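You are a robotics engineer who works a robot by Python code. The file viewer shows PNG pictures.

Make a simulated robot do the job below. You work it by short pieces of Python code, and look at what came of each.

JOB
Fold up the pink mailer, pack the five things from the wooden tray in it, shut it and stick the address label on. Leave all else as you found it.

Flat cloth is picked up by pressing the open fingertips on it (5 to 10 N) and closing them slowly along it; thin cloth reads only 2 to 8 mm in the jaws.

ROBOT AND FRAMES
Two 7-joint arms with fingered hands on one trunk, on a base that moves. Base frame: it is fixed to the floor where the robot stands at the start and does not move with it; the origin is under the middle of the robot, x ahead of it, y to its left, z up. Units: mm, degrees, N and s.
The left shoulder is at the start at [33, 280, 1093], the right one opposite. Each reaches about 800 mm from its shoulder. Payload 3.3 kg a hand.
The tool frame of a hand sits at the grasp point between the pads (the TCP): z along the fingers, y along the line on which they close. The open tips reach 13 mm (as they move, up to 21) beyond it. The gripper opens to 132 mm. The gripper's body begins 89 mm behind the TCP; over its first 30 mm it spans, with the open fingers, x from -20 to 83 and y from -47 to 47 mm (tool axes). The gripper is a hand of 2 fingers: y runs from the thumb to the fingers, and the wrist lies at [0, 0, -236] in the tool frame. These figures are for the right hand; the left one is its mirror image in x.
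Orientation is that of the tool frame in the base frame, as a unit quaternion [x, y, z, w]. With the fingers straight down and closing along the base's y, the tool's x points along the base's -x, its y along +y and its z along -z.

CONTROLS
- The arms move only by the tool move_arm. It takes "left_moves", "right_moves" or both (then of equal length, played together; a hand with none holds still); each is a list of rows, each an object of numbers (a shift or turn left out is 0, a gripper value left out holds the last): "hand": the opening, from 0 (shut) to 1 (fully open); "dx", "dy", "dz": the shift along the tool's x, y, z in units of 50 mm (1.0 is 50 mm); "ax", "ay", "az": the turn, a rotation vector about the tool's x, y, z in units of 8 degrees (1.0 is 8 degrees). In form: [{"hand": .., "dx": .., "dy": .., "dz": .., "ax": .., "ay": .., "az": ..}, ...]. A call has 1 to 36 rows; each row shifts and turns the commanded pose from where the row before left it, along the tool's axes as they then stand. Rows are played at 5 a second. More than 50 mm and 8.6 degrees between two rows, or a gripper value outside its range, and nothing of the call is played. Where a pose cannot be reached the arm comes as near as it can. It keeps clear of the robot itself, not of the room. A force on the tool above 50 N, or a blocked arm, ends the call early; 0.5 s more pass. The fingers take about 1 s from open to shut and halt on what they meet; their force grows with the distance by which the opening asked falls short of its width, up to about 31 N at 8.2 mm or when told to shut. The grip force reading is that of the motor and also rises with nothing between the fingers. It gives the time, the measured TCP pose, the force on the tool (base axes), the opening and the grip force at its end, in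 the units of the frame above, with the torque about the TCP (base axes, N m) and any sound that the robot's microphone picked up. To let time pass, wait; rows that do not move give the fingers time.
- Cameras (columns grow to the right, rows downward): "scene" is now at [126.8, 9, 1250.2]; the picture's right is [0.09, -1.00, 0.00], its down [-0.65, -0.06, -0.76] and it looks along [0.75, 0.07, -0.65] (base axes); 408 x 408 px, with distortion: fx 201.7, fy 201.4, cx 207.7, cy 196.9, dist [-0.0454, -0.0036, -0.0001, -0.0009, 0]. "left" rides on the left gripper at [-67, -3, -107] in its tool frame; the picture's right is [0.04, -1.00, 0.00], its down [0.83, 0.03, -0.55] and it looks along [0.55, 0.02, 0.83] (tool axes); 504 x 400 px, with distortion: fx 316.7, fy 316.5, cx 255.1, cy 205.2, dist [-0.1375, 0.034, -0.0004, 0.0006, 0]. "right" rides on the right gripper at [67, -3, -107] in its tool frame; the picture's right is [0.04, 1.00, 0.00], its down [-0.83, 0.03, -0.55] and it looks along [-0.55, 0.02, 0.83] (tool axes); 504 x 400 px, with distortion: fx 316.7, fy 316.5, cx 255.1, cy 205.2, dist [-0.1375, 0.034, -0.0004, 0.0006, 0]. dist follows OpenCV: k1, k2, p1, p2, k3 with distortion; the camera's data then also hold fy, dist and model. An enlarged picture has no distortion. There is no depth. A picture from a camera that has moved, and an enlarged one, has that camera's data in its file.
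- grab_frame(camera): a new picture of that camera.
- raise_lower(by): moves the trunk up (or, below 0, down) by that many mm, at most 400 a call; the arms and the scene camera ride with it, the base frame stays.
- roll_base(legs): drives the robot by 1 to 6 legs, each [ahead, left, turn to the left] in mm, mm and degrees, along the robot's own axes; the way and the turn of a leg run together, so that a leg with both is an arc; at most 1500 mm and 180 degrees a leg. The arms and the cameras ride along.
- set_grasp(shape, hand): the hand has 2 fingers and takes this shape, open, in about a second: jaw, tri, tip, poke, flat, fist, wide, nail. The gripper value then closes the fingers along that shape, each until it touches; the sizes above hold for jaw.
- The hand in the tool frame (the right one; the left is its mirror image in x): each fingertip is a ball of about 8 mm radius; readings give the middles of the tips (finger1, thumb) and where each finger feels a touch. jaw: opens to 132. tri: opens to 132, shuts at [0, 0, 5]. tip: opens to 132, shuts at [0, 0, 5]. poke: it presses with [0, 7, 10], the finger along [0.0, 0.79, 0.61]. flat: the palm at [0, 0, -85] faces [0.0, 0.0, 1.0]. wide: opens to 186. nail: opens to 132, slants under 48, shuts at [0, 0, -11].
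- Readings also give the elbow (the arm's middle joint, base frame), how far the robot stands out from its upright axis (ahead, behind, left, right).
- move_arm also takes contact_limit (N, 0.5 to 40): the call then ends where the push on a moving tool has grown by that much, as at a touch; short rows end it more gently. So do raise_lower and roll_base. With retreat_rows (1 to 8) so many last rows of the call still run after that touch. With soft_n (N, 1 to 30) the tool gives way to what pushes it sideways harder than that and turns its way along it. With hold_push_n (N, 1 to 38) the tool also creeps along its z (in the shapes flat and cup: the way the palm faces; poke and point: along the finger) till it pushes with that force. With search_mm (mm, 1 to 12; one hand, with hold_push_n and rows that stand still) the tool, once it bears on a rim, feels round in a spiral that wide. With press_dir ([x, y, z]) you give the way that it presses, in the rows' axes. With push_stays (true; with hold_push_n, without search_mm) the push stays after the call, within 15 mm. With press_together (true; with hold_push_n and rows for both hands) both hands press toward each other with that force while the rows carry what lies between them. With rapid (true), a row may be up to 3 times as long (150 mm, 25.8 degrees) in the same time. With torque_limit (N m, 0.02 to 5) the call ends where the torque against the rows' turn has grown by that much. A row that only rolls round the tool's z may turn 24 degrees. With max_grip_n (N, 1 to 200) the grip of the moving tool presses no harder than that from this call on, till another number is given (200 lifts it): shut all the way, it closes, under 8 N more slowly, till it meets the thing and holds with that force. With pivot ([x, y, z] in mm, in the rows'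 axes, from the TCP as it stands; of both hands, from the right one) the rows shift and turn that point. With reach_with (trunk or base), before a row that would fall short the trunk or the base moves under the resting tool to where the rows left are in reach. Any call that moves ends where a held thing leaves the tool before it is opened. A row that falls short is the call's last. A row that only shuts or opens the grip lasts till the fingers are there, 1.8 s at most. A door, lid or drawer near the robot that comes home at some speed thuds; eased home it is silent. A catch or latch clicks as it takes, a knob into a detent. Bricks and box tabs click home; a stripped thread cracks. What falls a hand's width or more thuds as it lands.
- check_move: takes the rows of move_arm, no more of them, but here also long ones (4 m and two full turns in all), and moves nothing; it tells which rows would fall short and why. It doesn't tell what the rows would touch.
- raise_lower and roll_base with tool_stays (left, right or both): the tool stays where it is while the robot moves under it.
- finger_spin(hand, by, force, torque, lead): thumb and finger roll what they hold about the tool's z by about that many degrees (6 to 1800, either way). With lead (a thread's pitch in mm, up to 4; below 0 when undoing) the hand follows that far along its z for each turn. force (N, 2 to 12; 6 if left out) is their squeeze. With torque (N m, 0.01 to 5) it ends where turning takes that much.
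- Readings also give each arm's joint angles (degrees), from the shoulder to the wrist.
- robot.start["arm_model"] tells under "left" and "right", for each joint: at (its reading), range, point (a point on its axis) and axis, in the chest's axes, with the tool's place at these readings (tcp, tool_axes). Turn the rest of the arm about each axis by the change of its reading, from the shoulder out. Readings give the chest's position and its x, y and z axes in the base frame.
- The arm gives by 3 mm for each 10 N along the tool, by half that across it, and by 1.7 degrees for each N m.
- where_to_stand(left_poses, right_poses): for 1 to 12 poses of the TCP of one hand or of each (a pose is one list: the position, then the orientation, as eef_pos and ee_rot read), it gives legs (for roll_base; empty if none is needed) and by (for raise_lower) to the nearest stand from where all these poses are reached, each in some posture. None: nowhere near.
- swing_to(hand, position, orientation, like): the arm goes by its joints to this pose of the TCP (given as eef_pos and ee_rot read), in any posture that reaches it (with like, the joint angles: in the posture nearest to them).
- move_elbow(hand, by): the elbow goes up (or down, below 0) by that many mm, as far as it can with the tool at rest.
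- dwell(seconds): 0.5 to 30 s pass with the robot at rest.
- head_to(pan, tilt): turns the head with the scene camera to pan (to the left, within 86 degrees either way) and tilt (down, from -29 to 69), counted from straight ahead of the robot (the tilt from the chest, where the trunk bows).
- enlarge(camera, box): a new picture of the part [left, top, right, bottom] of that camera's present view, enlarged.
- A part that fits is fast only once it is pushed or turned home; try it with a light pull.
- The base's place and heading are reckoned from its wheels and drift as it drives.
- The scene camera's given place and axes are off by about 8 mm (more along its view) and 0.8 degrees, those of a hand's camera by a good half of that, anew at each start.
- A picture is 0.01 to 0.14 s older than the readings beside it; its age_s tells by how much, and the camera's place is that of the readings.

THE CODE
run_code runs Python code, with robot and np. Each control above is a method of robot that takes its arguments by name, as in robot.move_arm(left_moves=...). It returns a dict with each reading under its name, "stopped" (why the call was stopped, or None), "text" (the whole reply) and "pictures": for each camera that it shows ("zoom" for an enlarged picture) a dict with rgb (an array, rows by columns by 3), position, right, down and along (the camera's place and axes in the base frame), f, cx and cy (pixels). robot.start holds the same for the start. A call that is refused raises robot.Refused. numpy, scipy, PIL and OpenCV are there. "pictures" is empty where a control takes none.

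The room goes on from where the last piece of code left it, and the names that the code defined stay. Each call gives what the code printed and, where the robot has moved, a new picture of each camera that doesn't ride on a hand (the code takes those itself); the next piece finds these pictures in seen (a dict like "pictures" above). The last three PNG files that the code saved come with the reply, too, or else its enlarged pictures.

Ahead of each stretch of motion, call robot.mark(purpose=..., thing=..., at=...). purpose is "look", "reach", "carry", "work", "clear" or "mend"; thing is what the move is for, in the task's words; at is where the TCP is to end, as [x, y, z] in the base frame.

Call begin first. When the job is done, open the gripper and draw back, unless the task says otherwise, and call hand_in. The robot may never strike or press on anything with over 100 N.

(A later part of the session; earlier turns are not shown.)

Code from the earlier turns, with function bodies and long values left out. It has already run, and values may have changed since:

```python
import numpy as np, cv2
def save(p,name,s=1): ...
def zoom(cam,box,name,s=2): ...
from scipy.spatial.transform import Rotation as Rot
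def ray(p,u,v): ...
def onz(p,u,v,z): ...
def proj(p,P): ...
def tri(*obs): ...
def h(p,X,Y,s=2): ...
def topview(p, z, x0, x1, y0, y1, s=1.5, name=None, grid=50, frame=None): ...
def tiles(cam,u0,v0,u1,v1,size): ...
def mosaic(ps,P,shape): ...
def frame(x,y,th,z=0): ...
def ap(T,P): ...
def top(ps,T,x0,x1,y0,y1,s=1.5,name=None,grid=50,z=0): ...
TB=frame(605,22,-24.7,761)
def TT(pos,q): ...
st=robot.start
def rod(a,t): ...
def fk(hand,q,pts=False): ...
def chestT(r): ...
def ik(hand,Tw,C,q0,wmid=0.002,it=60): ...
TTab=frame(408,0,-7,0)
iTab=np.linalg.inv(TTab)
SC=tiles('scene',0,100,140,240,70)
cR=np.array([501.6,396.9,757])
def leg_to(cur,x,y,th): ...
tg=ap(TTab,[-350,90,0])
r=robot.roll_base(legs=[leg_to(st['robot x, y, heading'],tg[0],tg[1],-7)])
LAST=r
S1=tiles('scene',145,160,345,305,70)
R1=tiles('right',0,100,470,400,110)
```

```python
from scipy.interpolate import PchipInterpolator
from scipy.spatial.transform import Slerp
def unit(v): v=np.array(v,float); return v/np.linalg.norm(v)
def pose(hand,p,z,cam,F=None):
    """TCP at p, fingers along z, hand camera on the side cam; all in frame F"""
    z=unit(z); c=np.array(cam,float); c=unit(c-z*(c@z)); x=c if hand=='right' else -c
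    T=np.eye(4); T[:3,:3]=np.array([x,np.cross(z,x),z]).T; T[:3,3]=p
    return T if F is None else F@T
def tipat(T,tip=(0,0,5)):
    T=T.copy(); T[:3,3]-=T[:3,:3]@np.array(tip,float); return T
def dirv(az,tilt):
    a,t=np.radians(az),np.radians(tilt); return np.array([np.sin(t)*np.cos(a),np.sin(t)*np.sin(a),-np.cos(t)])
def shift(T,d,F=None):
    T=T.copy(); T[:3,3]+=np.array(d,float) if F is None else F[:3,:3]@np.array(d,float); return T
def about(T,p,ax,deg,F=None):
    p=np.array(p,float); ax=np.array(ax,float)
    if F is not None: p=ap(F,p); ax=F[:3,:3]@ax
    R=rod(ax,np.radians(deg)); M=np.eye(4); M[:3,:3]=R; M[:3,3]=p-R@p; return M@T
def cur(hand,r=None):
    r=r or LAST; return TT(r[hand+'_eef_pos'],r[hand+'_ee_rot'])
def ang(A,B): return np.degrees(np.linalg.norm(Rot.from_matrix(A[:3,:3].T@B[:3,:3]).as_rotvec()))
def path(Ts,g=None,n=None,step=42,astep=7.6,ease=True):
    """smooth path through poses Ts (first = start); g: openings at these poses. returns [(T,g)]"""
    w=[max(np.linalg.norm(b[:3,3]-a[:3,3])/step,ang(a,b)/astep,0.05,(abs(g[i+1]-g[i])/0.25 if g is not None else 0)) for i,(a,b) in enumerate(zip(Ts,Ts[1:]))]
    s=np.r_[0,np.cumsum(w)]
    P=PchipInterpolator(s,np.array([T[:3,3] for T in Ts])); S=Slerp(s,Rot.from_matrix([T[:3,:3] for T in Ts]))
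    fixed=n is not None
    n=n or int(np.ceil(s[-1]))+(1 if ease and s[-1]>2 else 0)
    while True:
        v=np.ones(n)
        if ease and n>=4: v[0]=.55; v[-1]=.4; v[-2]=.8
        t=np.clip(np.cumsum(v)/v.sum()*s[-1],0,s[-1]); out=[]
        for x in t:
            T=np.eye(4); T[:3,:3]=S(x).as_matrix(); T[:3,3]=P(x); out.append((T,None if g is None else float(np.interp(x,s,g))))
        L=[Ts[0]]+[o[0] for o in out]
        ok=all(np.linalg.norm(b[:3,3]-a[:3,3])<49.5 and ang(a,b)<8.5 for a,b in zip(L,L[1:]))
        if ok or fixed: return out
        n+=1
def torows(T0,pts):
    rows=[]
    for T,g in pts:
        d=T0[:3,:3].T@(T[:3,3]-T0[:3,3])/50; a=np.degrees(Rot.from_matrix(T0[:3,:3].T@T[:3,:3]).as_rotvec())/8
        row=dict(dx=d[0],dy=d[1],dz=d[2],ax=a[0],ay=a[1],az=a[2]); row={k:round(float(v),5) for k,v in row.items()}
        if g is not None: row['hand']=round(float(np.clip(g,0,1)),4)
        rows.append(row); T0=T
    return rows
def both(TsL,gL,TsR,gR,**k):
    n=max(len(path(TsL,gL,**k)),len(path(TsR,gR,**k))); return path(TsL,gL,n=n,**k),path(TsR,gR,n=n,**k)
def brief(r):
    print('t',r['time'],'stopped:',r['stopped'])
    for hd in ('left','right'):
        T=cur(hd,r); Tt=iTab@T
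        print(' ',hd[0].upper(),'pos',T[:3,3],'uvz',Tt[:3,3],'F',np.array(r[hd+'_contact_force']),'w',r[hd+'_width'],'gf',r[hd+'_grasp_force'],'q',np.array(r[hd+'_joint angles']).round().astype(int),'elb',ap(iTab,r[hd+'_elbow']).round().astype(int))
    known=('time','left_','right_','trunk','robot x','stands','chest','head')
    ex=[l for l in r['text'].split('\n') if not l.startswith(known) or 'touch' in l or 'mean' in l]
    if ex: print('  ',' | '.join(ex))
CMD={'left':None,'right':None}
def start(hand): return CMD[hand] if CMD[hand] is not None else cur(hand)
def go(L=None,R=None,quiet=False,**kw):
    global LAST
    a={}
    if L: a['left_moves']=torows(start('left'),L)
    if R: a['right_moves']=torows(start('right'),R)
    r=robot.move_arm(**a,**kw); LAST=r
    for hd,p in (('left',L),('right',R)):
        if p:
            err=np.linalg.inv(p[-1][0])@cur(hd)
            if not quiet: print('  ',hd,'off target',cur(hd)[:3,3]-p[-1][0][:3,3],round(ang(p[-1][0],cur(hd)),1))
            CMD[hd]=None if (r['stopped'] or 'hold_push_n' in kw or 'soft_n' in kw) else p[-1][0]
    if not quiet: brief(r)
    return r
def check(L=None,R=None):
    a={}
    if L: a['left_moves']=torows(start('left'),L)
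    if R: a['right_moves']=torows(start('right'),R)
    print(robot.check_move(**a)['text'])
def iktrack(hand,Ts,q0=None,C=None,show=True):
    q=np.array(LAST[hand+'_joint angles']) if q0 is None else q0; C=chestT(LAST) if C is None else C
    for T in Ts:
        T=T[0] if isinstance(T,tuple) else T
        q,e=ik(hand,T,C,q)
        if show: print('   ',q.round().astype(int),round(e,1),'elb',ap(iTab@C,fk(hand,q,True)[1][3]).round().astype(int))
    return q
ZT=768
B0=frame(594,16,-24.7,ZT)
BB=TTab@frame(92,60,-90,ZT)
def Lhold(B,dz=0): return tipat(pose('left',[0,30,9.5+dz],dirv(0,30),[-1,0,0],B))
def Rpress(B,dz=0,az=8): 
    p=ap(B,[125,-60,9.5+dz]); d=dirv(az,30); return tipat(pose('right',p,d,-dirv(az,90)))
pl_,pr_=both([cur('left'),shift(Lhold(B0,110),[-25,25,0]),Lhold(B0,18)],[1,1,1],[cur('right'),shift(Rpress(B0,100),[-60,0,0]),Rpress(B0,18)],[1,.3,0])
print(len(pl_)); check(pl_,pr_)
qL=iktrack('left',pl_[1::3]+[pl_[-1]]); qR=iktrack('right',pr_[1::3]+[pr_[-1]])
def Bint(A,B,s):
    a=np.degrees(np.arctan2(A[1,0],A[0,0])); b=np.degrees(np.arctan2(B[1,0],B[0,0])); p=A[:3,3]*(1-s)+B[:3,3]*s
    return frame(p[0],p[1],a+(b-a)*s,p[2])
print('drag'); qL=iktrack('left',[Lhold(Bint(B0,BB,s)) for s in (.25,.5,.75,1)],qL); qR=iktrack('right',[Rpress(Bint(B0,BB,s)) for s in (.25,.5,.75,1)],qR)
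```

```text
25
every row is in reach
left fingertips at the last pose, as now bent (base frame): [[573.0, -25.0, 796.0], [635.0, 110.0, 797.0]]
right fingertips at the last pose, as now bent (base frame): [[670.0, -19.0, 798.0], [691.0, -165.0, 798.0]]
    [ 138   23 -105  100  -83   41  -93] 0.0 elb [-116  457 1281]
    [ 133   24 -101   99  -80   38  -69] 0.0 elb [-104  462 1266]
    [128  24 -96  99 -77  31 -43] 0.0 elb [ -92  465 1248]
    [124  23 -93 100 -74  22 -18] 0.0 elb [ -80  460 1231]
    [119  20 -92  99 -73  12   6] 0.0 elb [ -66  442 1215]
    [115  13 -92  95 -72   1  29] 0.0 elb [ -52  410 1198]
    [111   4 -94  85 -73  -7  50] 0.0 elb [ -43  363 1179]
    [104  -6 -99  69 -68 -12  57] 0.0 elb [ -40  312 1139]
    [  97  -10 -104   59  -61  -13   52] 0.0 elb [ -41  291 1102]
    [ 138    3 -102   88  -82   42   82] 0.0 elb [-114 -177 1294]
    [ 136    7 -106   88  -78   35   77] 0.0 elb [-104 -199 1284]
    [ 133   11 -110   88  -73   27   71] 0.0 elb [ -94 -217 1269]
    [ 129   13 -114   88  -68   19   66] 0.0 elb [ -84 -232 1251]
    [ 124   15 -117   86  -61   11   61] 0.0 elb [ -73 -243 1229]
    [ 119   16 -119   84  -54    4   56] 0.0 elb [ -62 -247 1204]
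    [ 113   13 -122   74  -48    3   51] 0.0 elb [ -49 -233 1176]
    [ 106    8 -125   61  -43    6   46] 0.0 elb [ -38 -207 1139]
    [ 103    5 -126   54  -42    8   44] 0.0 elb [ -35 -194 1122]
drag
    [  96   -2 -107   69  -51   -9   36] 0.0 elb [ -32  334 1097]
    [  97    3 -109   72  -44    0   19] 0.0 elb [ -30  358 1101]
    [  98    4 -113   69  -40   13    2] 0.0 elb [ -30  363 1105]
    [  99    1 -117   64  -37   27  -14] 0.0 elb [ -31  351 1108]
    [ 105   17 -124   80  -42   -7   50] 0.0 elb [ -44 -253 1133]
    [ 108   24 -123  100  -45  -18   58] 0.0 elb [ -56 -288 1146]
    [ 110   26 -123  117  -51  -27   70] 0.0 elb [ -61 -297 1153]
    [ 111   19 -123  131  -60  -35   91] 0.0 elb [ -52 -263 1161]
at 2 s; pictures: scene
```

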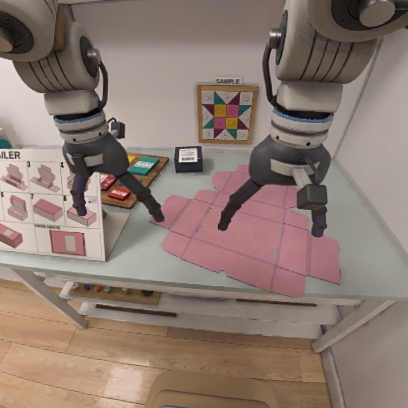

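```python
robot.mark(purpose='reach',thing='pink mailer blank',at=list(Lhold(B0)[:3,3]))
r=go(pl_,pr_); print(r['text']); print(r['pictures'].keys())
pl2=robot.grab_frame(camera='left')['pictures']['left']; pr2_=robot.grab_frame(camera='right')['pictures']['right']
save(pl2,'a.png',2); save(pr2_,'b.png',2)
```

```text
left off target [-0.2 -2.2  0.5] 0.2
   right off target [-1.4 -1.5  0.9] 0.2
t 7.8 stopped: None
  L pos [604.1  42.1 800.3] uvz [189.5  65.7 800.3] F [-0.6 -0.3  0.3] w 132.0 gf 0.1 q [ 101  -11 -110   63  -58  -10   58] elb [ -44  291 1119]
  R pos [678.6 -92.6 800.7] uvz [279.9 -58.9 800.7] F [0.6 0.3 0.1] w 0.0 gf 30.7 q [ 105    6 -128   59  -40    6   47] elb [ -37 -202 1135]
   left joints allow a turn about the tool's z of: [70.0, -180.0] | right joints allow a turn about the tool's z of: [300.0, -230.0]
time: 7.8
left_eef_pos: [604.1, 42.1, 800.3]
left_ee_rot: [0.943, -0.207, 0.254, 0.054]
left_contact_force: [-0.6, -0.3, 0.3]
left_moment: [0.0, 0.01, -0.02]
left_width: 132.0
left_grasp_force: 0.1
left_shape: jaw
left_fingertips: [[0.0, 73.4, 5.1], [-0.1, -75.4, 4.4]]
left_joint angles: [101.1, -10.8, -110.4, 62.8, -57.7, -9.6, 58.2]
left_elbow: [399.5, 294.0, 1119.2]
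right_eef_pos: [678.6, -92.6, 800.7]
right_ee_rot: [-0.068, 0.963, 0.018, 0.26]
right_contact_force: [0.6, 0.3, 0.1]
right_moment: [0.03, -0.01, 0.0]
right_width: 0.0
right_grasp_force: 30.7
right_shape: jaw
right_fingertips: [[-1.3, 3.6, 4.4], [-0.3, -5.2, 4.0]]
right_joint angles: [104.9, 6.5, -128.0, 59.2, -39.9, 6.5, 47.2]
right_elbow: [346.2, -195.9, 1135.1]
left joints allow a turn about the tool's z of: [70.0, -180.0]
right joints allow a turn about the tool's z of: [300.0, -230.0]
trunk travel left (down, up): [-375.0, 386.0]
robot x, y, heading: [64.8, 135.0, -7.4]
stands out: [655.0, 302.0, 340.0, 368.0]
chest position: [83.3, 132.1, 1093.3]
chest axes: [[0.9894, -0.1283, -0.0684], [0.1287, 0.9917, 0.0007], [0.0678, -0.0095, 0.9977]]
head pan, tilt: [5.1, 40.7]
dict_keys([])
at 8 s; pictures: scene, a.png, b.png
```

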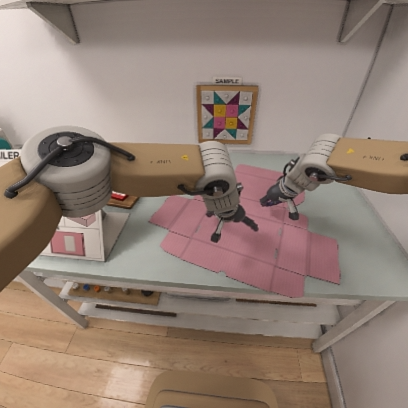

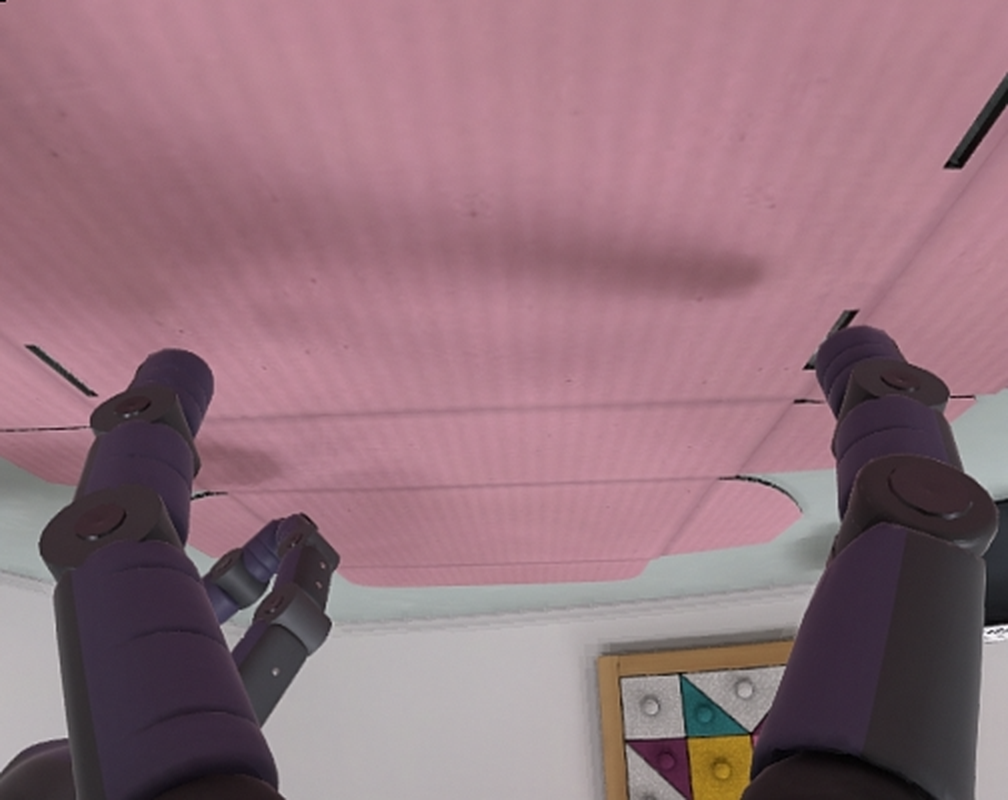

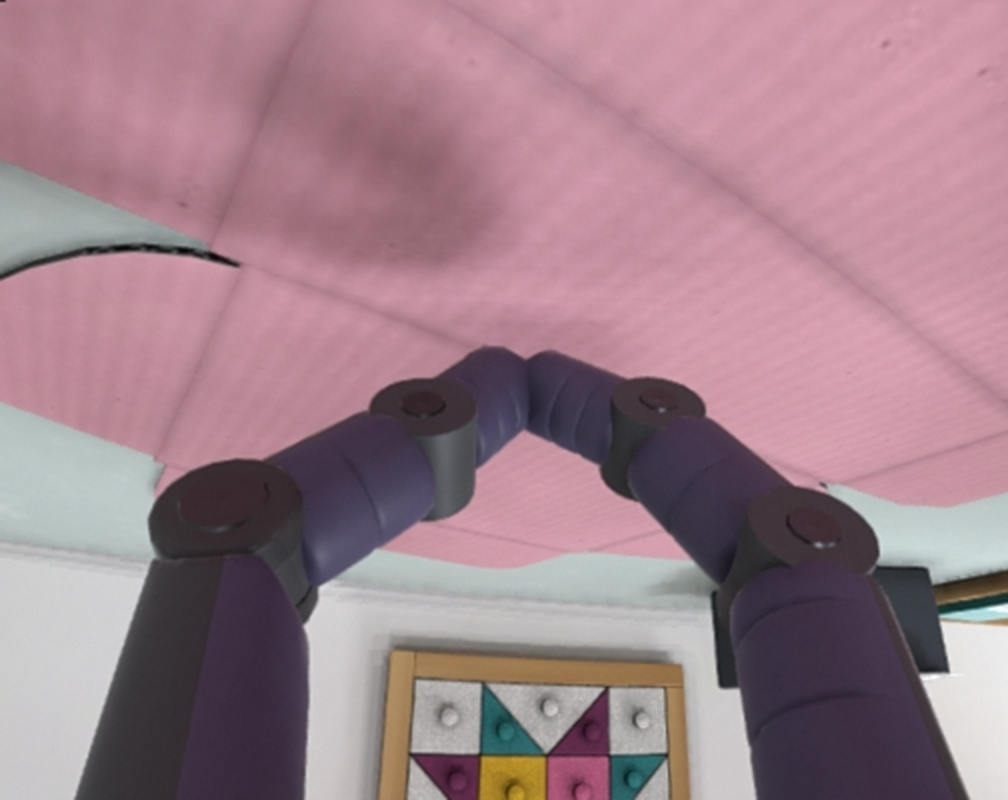

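```python
L2=tiles('left',0,0,504,300,168); 
robot.mark(purpose='reach',thing='pink mailer blank',at=list(Lhold(B0)[:3,3]))
a=[(shift(start('left'),[0,0,-d]),None) for d in (5,10,14,18,22,26,30)]
b=[(shift(start('right'),[0,0,-d]),None) for d in (5,10,14,18,22,26,30)]
r=go(a,b,contact_limit=3); print(r['text'])
def tips(hand,r=None):
    r=r or LAST; return ap(cur(hand,r),r[hand+'_fingertips'])
print(tips('left'),tips('right'))
```

```text
left off target [-2.2 -0.9  5.7] 0.1
   right off target [-1.2 -0.6  6.8] 0.3
t 9.8 stopped: stopped in row 7 (right hand): the force on the tool changed by as much as was asked; the commanded pose now lies on the row's line, as far along as the tool got
  L pos [602.1  43.4 775.5] uvz [187.4  66.7 775.5] F [ 0.3 -0.8 -0.2] w 132.0 gf 0.1 q [  98  -11 -112   62  -55  -12   57] elb [ -42  285 1106]
  R pos [678.8 -91.7 776.6] uvz [280.  -58.  776.6] F [0.8 0.8 0.6] w 0.0 gf 30.8 q [ 100    6 -124   56  -41    4   43] elb [ -37 -201 1111]
   left joints allow a turn about the tool's z of: [70.0, -200.0] | right joints allow a turn about the tool's z of: [290.0, -230.0] | stopped in row 7 (right hand): the force on the tool changed by as much as was asked; the commanded pose now lies on the row's line, as far along as the tool got
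time: 9.8
left_eef_pos: [602.1, 43.4, 775.5]
left_ee_rot: [0.943, -0.207, 0.253, 0.055]
left_contact_force: [0.3, -0.8, -0.2]
left_moment: [-0.03, -0.02, -0.05]
left_width: 132.0
left_grasp_force: 0.1
left_shape: jaw
left_fingertips: [[0.0, 73.4, 5.1], [-0.1, -75.4, 4.4]]
left_joint angles: [97.5, -11.0, -112.0, 61.8, -55.3, -11.7, 57.3]
left_elbow: [401.3, 288.4, 1106.2]
right_eef_pos: [678.8, -91.7, 776.6]
right_ee_rot: [-0.068, 0.963, 0.019, 0.26]
right_contact_force: [0.8, 0.8, 0.6]
right_moment: [0.04, 0.02, -0.01]
right_width: 0.0
right_grasp_force: 30.8
right_shape: jaw
right_fingertips: [[-1.3, 3.6, 4.4], [0.4, -4.7, 3.7]]
right_joint angles: [99.8, 6.5, -124.3, 55.7, -40.7, 3.6, 42.9]
right_elbow: [346.9, -194.9, 1111.2]
left joints allow a turn about the tool's z of: [70.0, -200.0]
right joints allow a turn about the tool's z of: [290.0, -230.0]
trunk travel left (down, up): [-378.0, 383.0]
robot x, y, heading: [64.8, 135.0, -7.4]
stands out: [655.0, 302.0, 340.0, 368.0]
chest position: [83.2, 130.6, 1095.7]
chest axes: [[0.9894, -0.1283, -0.0673], [0.1287, 0.9917, 0.0007], [0.0666, -0.0093, 0.9977]]
head pan, tilt: [5.1, 40.7]
stopped in row 7 (right hand): the force on the tool changed by as much as was asked; the commanded pose now lies on the row's line, as far along as the tool got
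[[573.7 -24.3 771. ]
 [635.6 111.  771.7]] [[681.6 -87.7 773.5]
 [681.  -96.1 773.2]]
at 10 s; pictures: scene, 157_zoom.png, 158_zoom.png, 159_zoom.png
```

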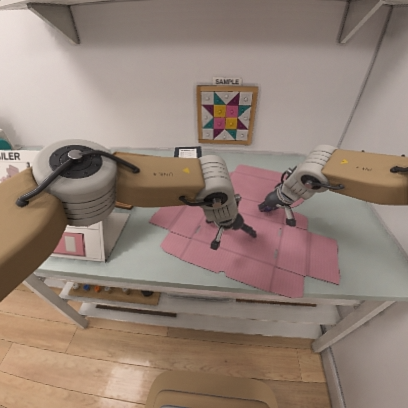

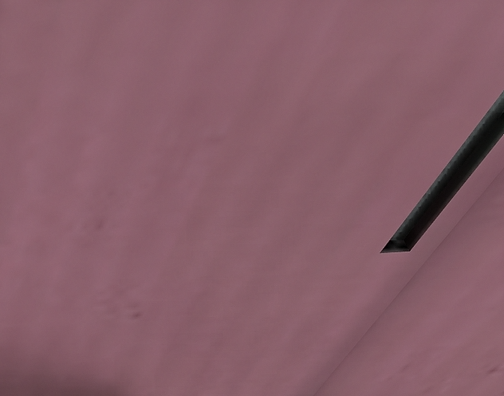

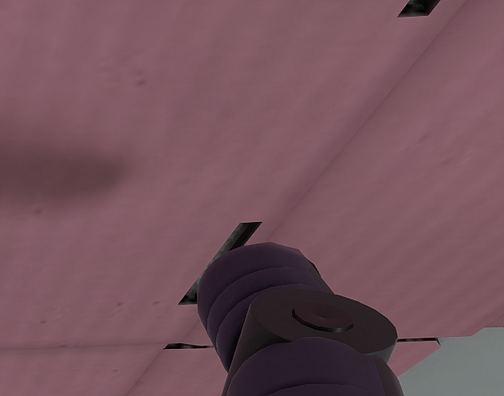

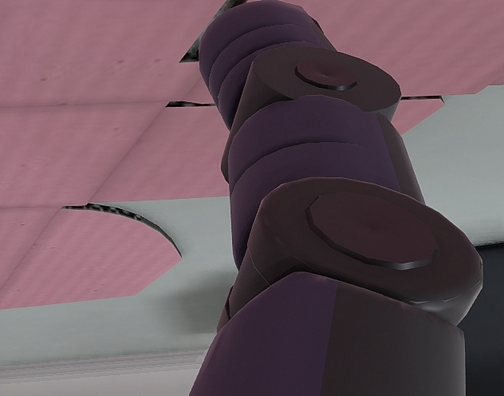

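```python
robot.mark(purpose='work',thing='pink mailer blank: press to slide it',at=list(cur('left')[:3,3]))
r=go([(start('left'),None)]*4,[(start('right'),None)]*4,hold_push_n=6); 
print(tips('left'),tips('right'))
L3=tiles('left',0,0,504,300,168); S3=tiles('scene',145,160,345,305,70)
top(L3,frame(594,16,-24.7,762.5),-100,330,-220,220,2,'a.png'); top(L2,frame(594,16,-24.7,762.5),-100,330,-220,220,2,'b.png');
```

```text
left off target [-0.3 -0.3 -1. ] 0.2
   right off target [ 1.3 -2.   1.3] 0.2
t 11.1 stopped: None
  L pos [601.8  43.1 774.5] uvz [187.1  66.4 774.5] F [-1.1  0.3  7.3] w 132.1 gf 0.1 q [  97  -11 -112   61  -55  -12   57] elb [ -44  285 1101]
  R pos [680.1 -93.7 777.9] uvz [281.5 -59.8 777.9] F [-1.8 -0.9  4.9] w 0.0 gf 30.8 q [  99    6 -124   54  -40    4   42] elb [ -36 -198 1110]
   left_mean force: [-1.05, 0.68, 4.0] | left_touch: [[-5.3, 80.9, 10.7], [-4.6, -82.2, 10.3]] | right_mean force: [-1.18, -0.41, 3.89] | left joints allow a turn about the tool's z of: [60.0, -200.0] | right joints allow a turn about the tool's z of: [290.0, -230.0]
[[573.1 -27.  769.9]
 [634.8 110.7 771.1]] [[682.9 -89.7 774.8]
 [682.3 -98.1 774.5]]
at 11 s; pictures: scene, a.png, b.png
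```

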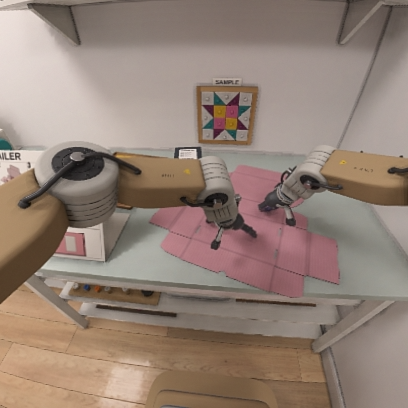

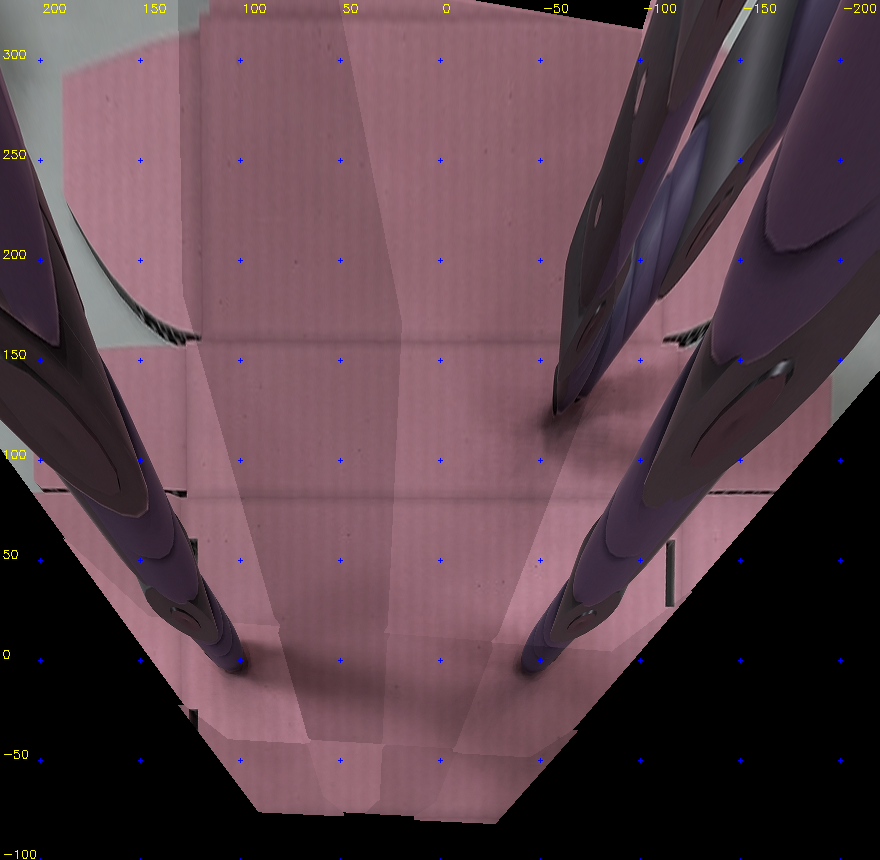

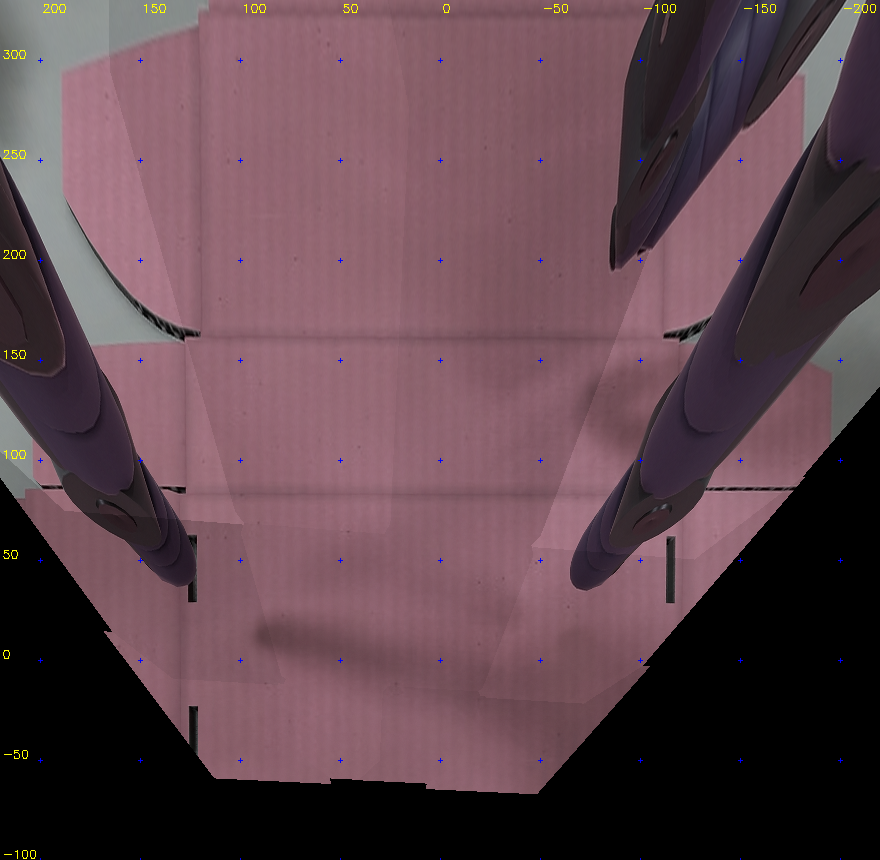

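```python
ZT=761
B0=frame(594,16,-24.7,ZT)@frame(1.5,4.3,0); BB=TTab@frame(90,60,-90,ZT)
TL0=cur('left'); TR0=cur('right'); relL=np.linalg.inv(B0)@TL0; relR=ap(np.linalg.inv(B0),TR0[:3,3]); print(relL[:3,3],relR)
def dragposes(s):
    B=Bint(B0,BB,s); Tl=B@relL; Tr=TR0.copy(); Tr[:3,3]=ap(B,relR); Tr=about(Tr,Tr[:3,3],[0,0,1],10*s); return Tl,Tr
ss=[.03,.09,.16,.23,.28,.30]
robot.mark(purpose='work',thing='pink mailer blank: turn it so that the lid overhangs the table edge',at=list(dragposes(1)[0][:3,3]))
r=go([(dragposes(s)[0],None) for s in ss],[(dragposes(s)[1],None) for s in ss],hold_push_n=6)
def lview(B,name,cam='left',x0=-100,x1=330,y0=-220,y1=220,s=2,z=1.5):
    P=tiles(cam,0,0,504,400,168); top(P,B,x0,x1,y0,y1,s,name,z=z); return P
lview(Bint(B0,BB,.3),'a.png');
```

```text
[-5.7 23.6 13.5] [122.6 -68.   16.9]
   left off target [3.6 0.  0.5] 0.8
   right off target [15.1  3.6 -1.8] 1.9
t 12.8 stopped: None
  L pos [586.1  48.5 775. ] uvz [170.9  69.8 775. ] F [ 0.4 -0.2 11.9] w 130.1 gf 0.2 q [  99   -2 -114   72  -44   -7   38] elb [ -30  336 1111]
  R pos [ 619.8 -104.   776.1] uvz [222.9 -77.4 776.1] F [11.3  2.3 29.1] w 0.0 gf 30.3 q [ 103   20 -122   82  -40  -11   45] elb [ -47 -266 1124]
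   left_touch: [[-5.5, 81.9, 10.1], [-4.8, -81.2, 10.2]] | left joints allow a turn about the tool's z of: [230.0, -210.0] | right joints allow a turn about the tool's z of: [300.0, -230.0]
at 13 s; pictures: scene, a.png
```

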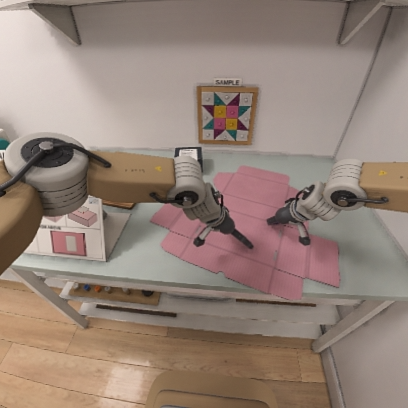

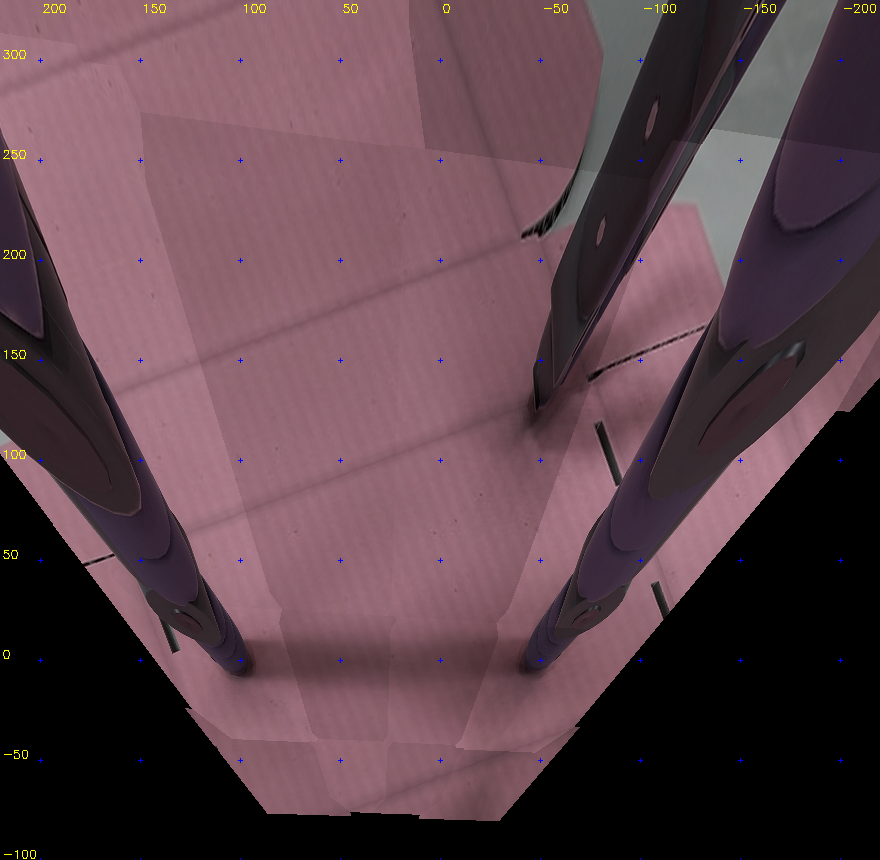

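```python
robot.mark(purpose='mend',thing='pink mailer blank: press with the pads instead of the nails',at=list(ap(B0,[0,15,30])))
def LholdW(B,dz=0,Y=15,X=0,tilt=28,tz=-13): return tipat(pose('left',[X,Y,9.5+dz],dirv(0,tilt),[-1,0,0],B),(0,0,tz))
a,b=both([start('left'),shift(start('left'),[2,0,14]),LholdW(B0,32)],[1,1,1],[start('right'),shift(start('right'),[-5,0,20]),shift(start('right'),[-40,-30,70])],[0,0.02,0.04])
go(a,b)
r=robot.set_grasp(shape='wide',hand='left'); LAST=r; brief(r); print(r['left_fingertips'],tips('left'))
lview(B0,'a.png');
```

```text
left off target [-0.2 -4.1 -5.4] 1.2
   right off target [ -3.4  -3.3 -13. ] 1.7
t 14.9 stopped: None
  L pos [608.8  26.3 785.6] uvz [196.1  50.6 785.6] F [-0.7  0.7 -0.2] w 131.2 gf 0.1 q [ 88 -16 -87  41 -66 -23  32] elb [ -51  263 1071]
  R pos [ 576.4 -137.3  833.1] uvz [ 183.9 -115.8  833.1] F [ 0.1  0.9 -0.2] w 5.0 gf 0.1 q [ 114   30 -121   99  -48  -10   50] elb [ -72 -316 1170]
   left joints allow a turn about the tool's z of: [80.0, -180.0] | right joints allow a turn about the tool's z of: [130.0, -230.0]
t 15.8 stopped: None
  L pos [609.5  26.9 785.3] uvz [196.7  51.3 785.3] F [-0.6  0.1  0.7] w 185.5 gf 0.1 q [ 88 -15 -87  42 -66 -23  32] elb [ -48  264 1070]
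  R pos [ 576.3 -137.6  832.8] uvz [ 183.8 -116.1  832.8] F [ 0.6 -0.3 -0.6] w 5.0 gf 0.1 q [ 113   30 -121   99  -48   -9   49] elb [ -76 -316 1171]
[[-0.2, 100.6, -11.6], [0.1, -101.8, -14.5]] [[560.9 -61.4 795.3]
 [647.6 121.5 798.4]]
at 16 s; pictures: scene, a.png
```

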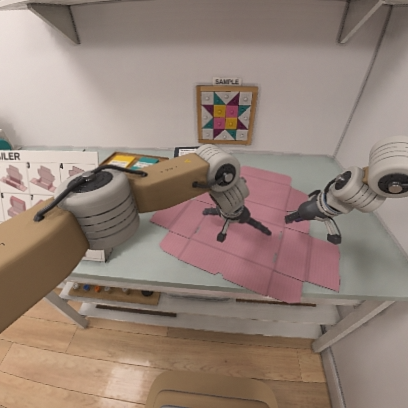

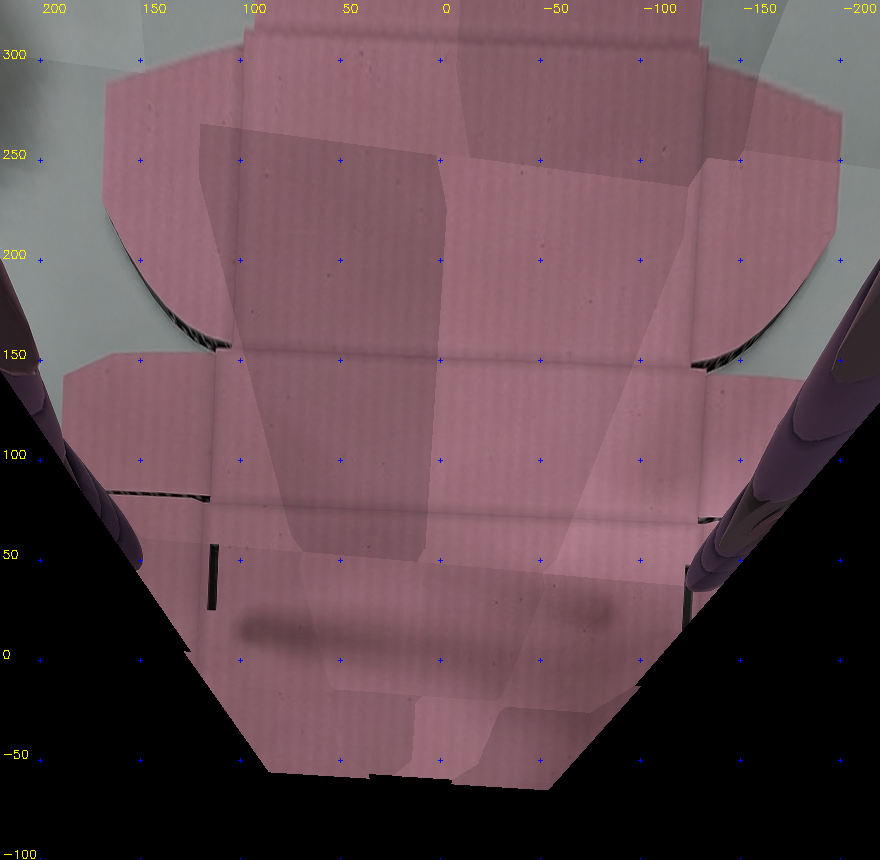

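```python
def go(L=None,R=None,quiet=False,keep=False,**kw):
    global LAST
    a={}
    if L: a['left_moves']=torows(start('left'),L)
    if R: a['right_moves']=torows(start('right'),R)
    r=robot.move_arm(**a,**kw); LAST=r
    for hd,p in (('left',L),('right',R)):
        if p:
            if not quiet: print('  ',hd,'off target',cur(hd)[:3,3]-p[-1][0][:3,3],round(ang(p[-1][0],cur(hd)),1))
            CMD[hd]=p[-1][0] if (keep and not r['stopped']) else None
    if not quiet: brief(r)
    return r
def brief(r):
    print('t',r['time'],'stopped:',r['stopped'])
    for hd in ('left','right'):
        T=cur(hd,r); Tt=iTab@T
        print(' ',hd[0].upper(),'pos',T[:3,3],'uvz',Tt[:3,3],'F',np.array(r[hd+'_contact_force']),'w',r[hd+'_width'],'gf',r[hd+'_grasp_force'],'q',np.array(r[hd+'_joint angles']).round().astype(int),'elb',ap(iTab,r[hd+'_elbow']).round().astype(int))
    known=('time','left_','right_','trunk','robot x','stands','chest','head','left joints','right joints','stopped')
    ex=[l for l in r['text'].split('\n') if not l.startswith(known) or 'touch' in l or 'mean' in l]
    if ex: print('  ',' | '.join(ex))
CMD={'left':None,'right':None}
B1=B0@frame(-6,-3,-2.7)
robot.mark(purpose='reach',thing='pink mailer blank',at=list(ap(B1,[0,25,10])))
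go(path([start('left'),LholdW(B1,12,Y=24,X=-2,tz=-4)],[1,.85],n=3))
print(LAST['left_fingertips'],ap(np.linalg.inv(B1),tips('left')))
```

```text
left off target [0.7 1.6 0.3] 0.3
t 16.9 stopped: None
  L pos [602.1  42.  779.3] uvz [187.5  65.3 779.3] F [-0.6  0.2 -0.4] w 164.7 gf 6.9 q [ 86  -9 -87  54 -67 -26  36] elb [ -42  294 1060]
  R pos [ 576.3 -137.6  832.7] uvz [ 183.8 -116.1  832.7] F [ 0.1 -0.6  1.3] w 5.0 gf 0.1 q [ 113   30 -121   99  -48   -9   49] elb [ -76 -316 1171]
[[-0.6, 86.5, -3.3], [0.1, -89.4, -5.4]] [[ -1.9 -60.8  20.6]
 [ -3.1 115.1  23.4]]
at 17 s; pictures: scene
```

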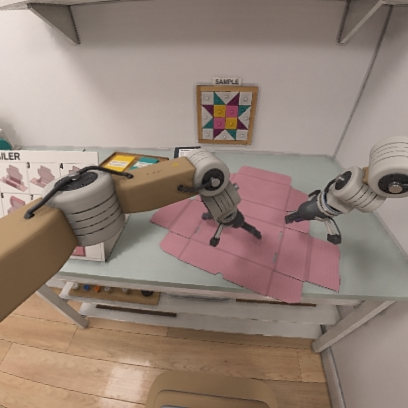

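```python
T=shift(about(start('left'),cur('left')[:3,3],[1,0,0],-0.9,np.block([[B1[:3,:3],np.zeros((3,1))],[np.zeros((1,3)),1]])@np.eye(4)) if False else start('left'),[0,0,0])
T=about(cur('left'),cur('left')[:3,3],B1[:3,0],-0.9); T=shift(T,[0,-2,-11.5],B1)
go(path([start('left'),T],n=2),quiet=True)
robot.mark(purpose='work',thing='pink mailer blank: turn it so that the lid overhangs the table edge',at=list(ap(BB,[0,25,12])))
go([(start('left'),None)]*4,hold_push_n=6); print(ap(np.linalg.inv(B1),tips('left')))
relL=np.linalg.inv(B1)@cur('left')
ss=[.02,.06,.11,.16,.19,.2]
go([(Bint(B1,BB,s)@relL,None) for s in ss],hold_push_n=6); print(LAST['left_moment'])
lview(cur('left')@np.linalg.inv(relL),'a.png');
```

```text
left off target [ 0.6 -0.1 -0.8] 0.5
t 19.1 stopped: None
  L pos [599.7  39.4 766.6] uvz [185.5  62.5 766.6] F [-0.8 -1.   5.9] w 159.6 gf 0.0 q [ 85  -9 -88  53 -64 -27  34] elb [ -42  294 1055]
  R pos [ 576.2 -136.2  831.1] uvz [ 183.5 -114.7  831.1] F [ 0.1 -0.8  0.4] w 5.0 gf 0.0 q [ 113   30 -121   99  -48   -9   49] elb [ -76 -316 1171]
   left_mean force: [-1.31, -0.53, 3.8] | left_touch: [[-2.7, 86.3, 3.3], [-4.2, -94.8, 2.5]] | right_mean force: [-0.07, -0.39, 0.1]
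[[ -2.3 -64.8   8.8]
 [ -3.1 110.1   8.6]]
   left off target [ 2.5 -1.3  1.4] 0.6
t 20.8 stopped: None
  L pos [589.7  41.2 768. ] uvz [175.3  63.  768. ] F [-1.2  0.7  8.6] w 160.0 gf 6.9 q [ 85  -3 -88  61 -62 -22  24] elb [ -33  327 1051]
  R pos [ 575.9 -136.2  831.4] uvz [ 183.2 -114.7  831.4] F [-0.2 -0.2 -0.3] w 5.0 gf 0.0 q [ 113   30 -121   99  -48   -9   49] elb [ -76 -316 1171]
   left_touch: [[-3.6, 91.6, 3.8], [-4.1, -95.4, 1.3]]
[0.18, -0.1, 0.19]
at 21 s; pictures: scene, a.png
```

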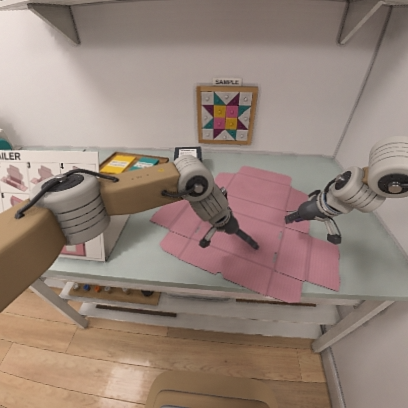

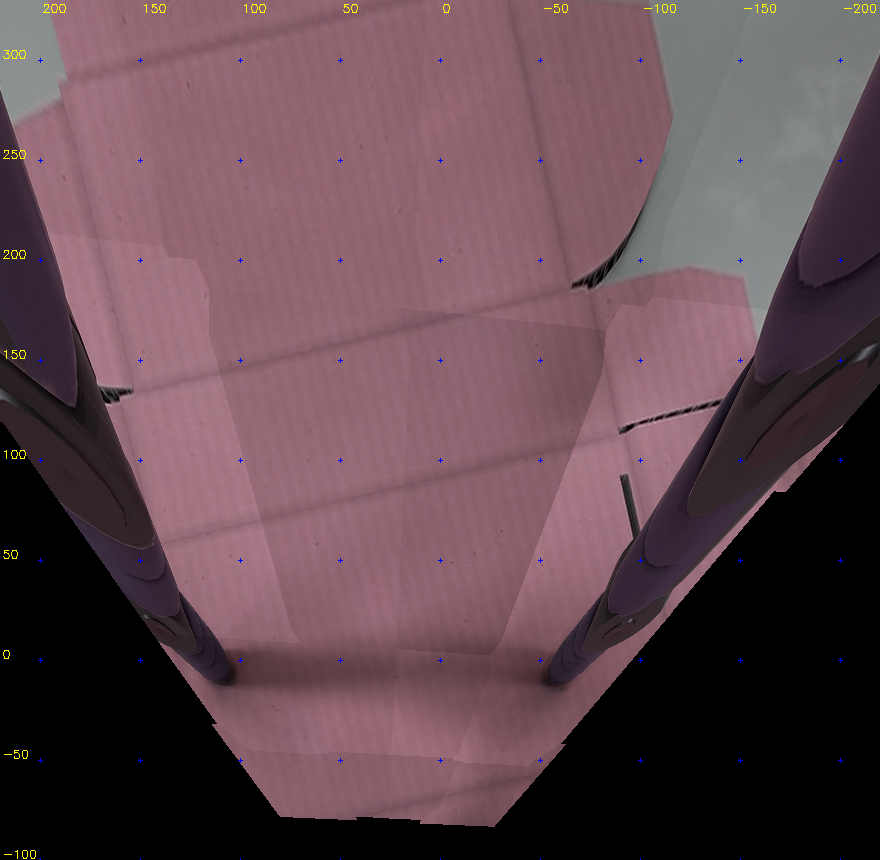

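```python
P=tiles('left',0,0,504,400,168); top(P,B1,-100,330,-220,220,2,'a.png',z=1.5)
T0=cur('left')
r=go([(shift(T0,[-d,0,0],TTab),None) for d in (2,6,10,14,18,20)],hold_push_n=6); print(LAST['left_moment'])
P=tiles('left',0,0,504,400,168); top(P,B1,-100,330,-220,220,2,'b.png',z=1.5)
zoom('left',[0,130,84,196],'c.png');
```

```text
left off target [ 0.2 -0.6 -0.2] 0.7
t 22.5 stopped: None
  L pos [570.   43.  767.8] uvz [155.6  62.4 767.8] F [ 3.1 -0.5 10. ] w 159.1 gf 3.5 q [ 84  -1 -88  68 -63 -24  28] elb [ -39  339 1047]
  R pos [ 576.1 -136.2  831.3] uvz [ 183.4 -114.7  831.3] F [-0.5 -0.1 -0.6] w 5.0 gf 0.0 q [ 113   30 -121   99  -48   -9   49] elb [ -76 -316 1171]
   left_touch: [[-4.3, 91.1, 3.1], [-4.6, -96.0, 1.6]]
[0.19, -0.14, -0.19]
at 23 s; pictures: scene, a.png, b.png, c.png
```

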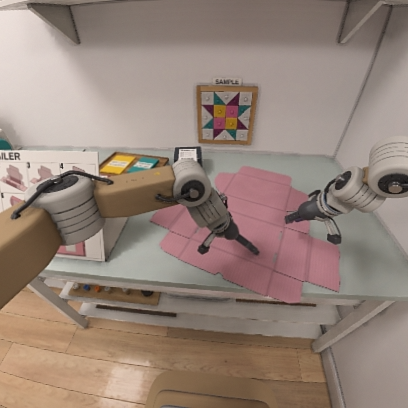

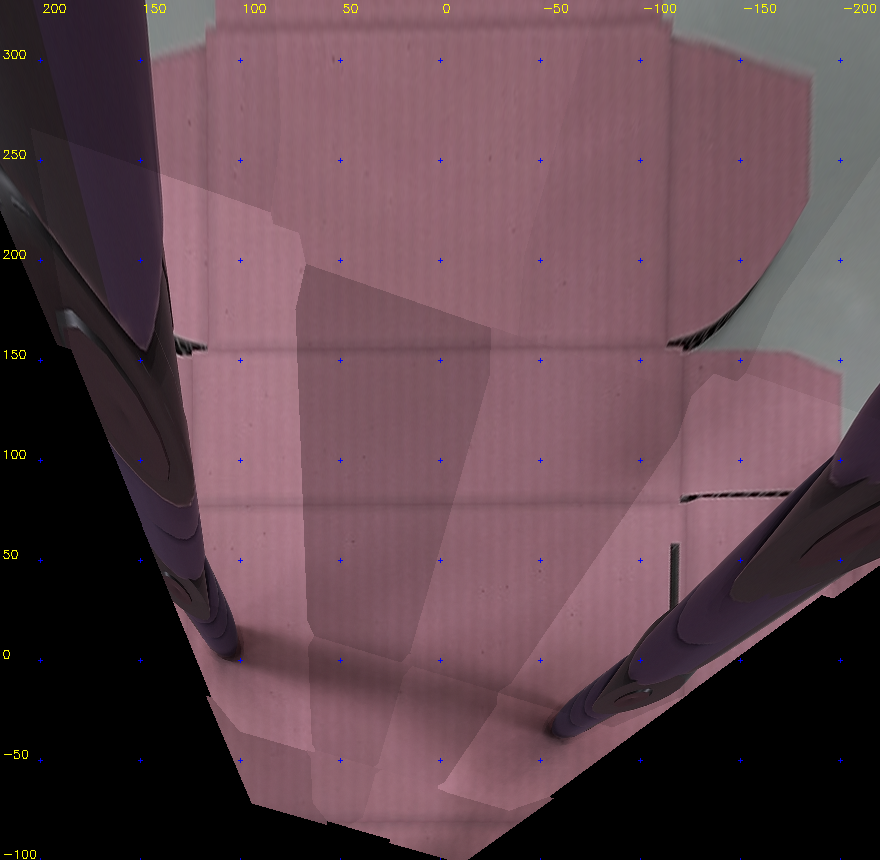

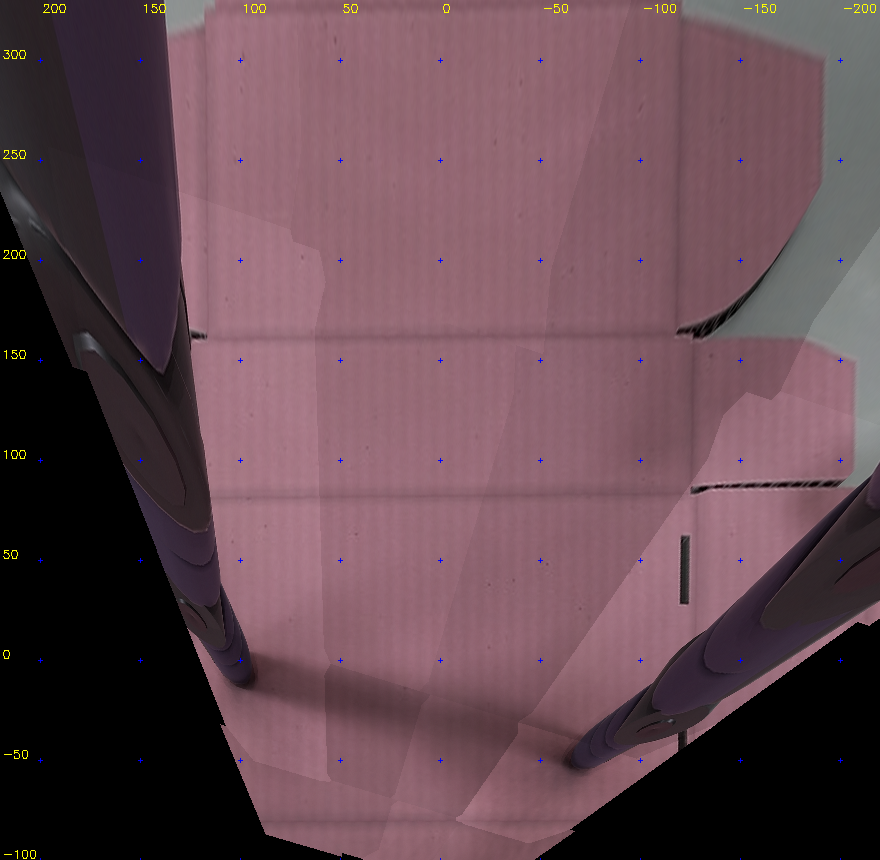

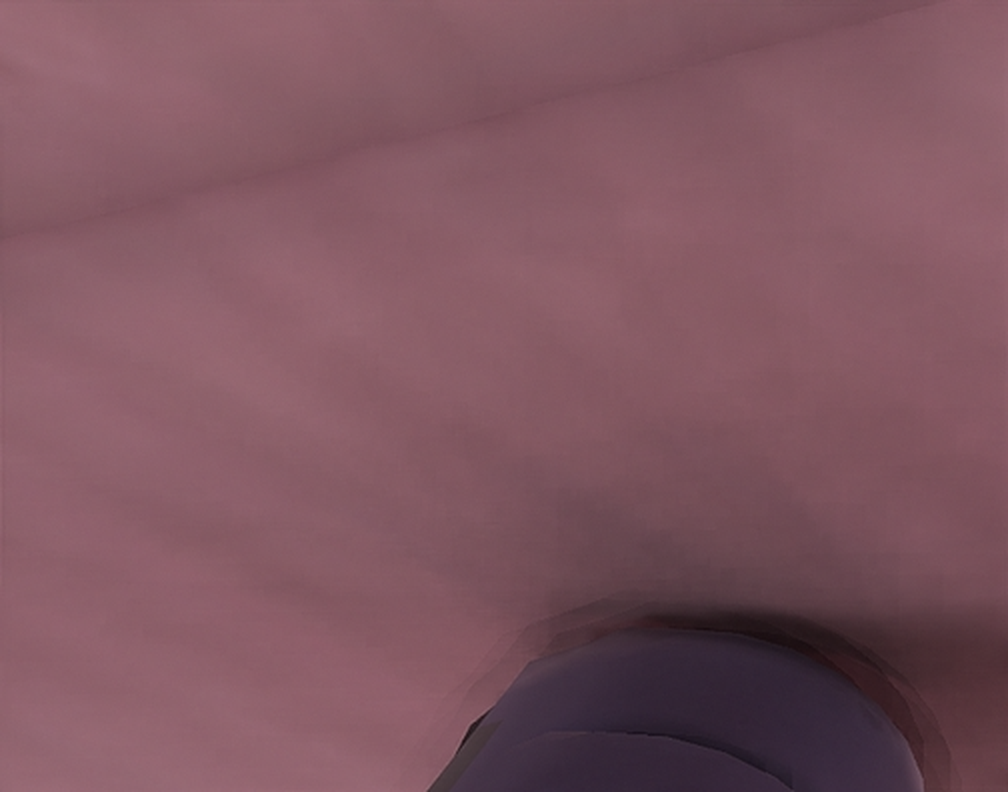

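```python
ps=robot.grab_frame(camera='scene')['pictures']['scene']
uv=proj(ps,tips('left')); print(uv)
u,v=uv[0]; zoom('scene',[int(u-40),int(v-45),int(u+28),int(v+23)],'a.png')
save(robot.grab_frame(camera='right')['pictures']['right'],'b.png',2)
M=np.eye(4); M[:3,:3]=np.array([[0,0,-1],[0,1,0],[1,0,0]]).T
P=tiles('left',0,130,140,330,84)+tiles('left',400,130,504,330,84)
top(P,cur('left')@M,-30,100,-120,120,4,'c.png',grid=10);
```

```text
[[255.  250.3]
 [206.8 221.3]]
at 23 s; pictures: a.png, b.png, c.png
```

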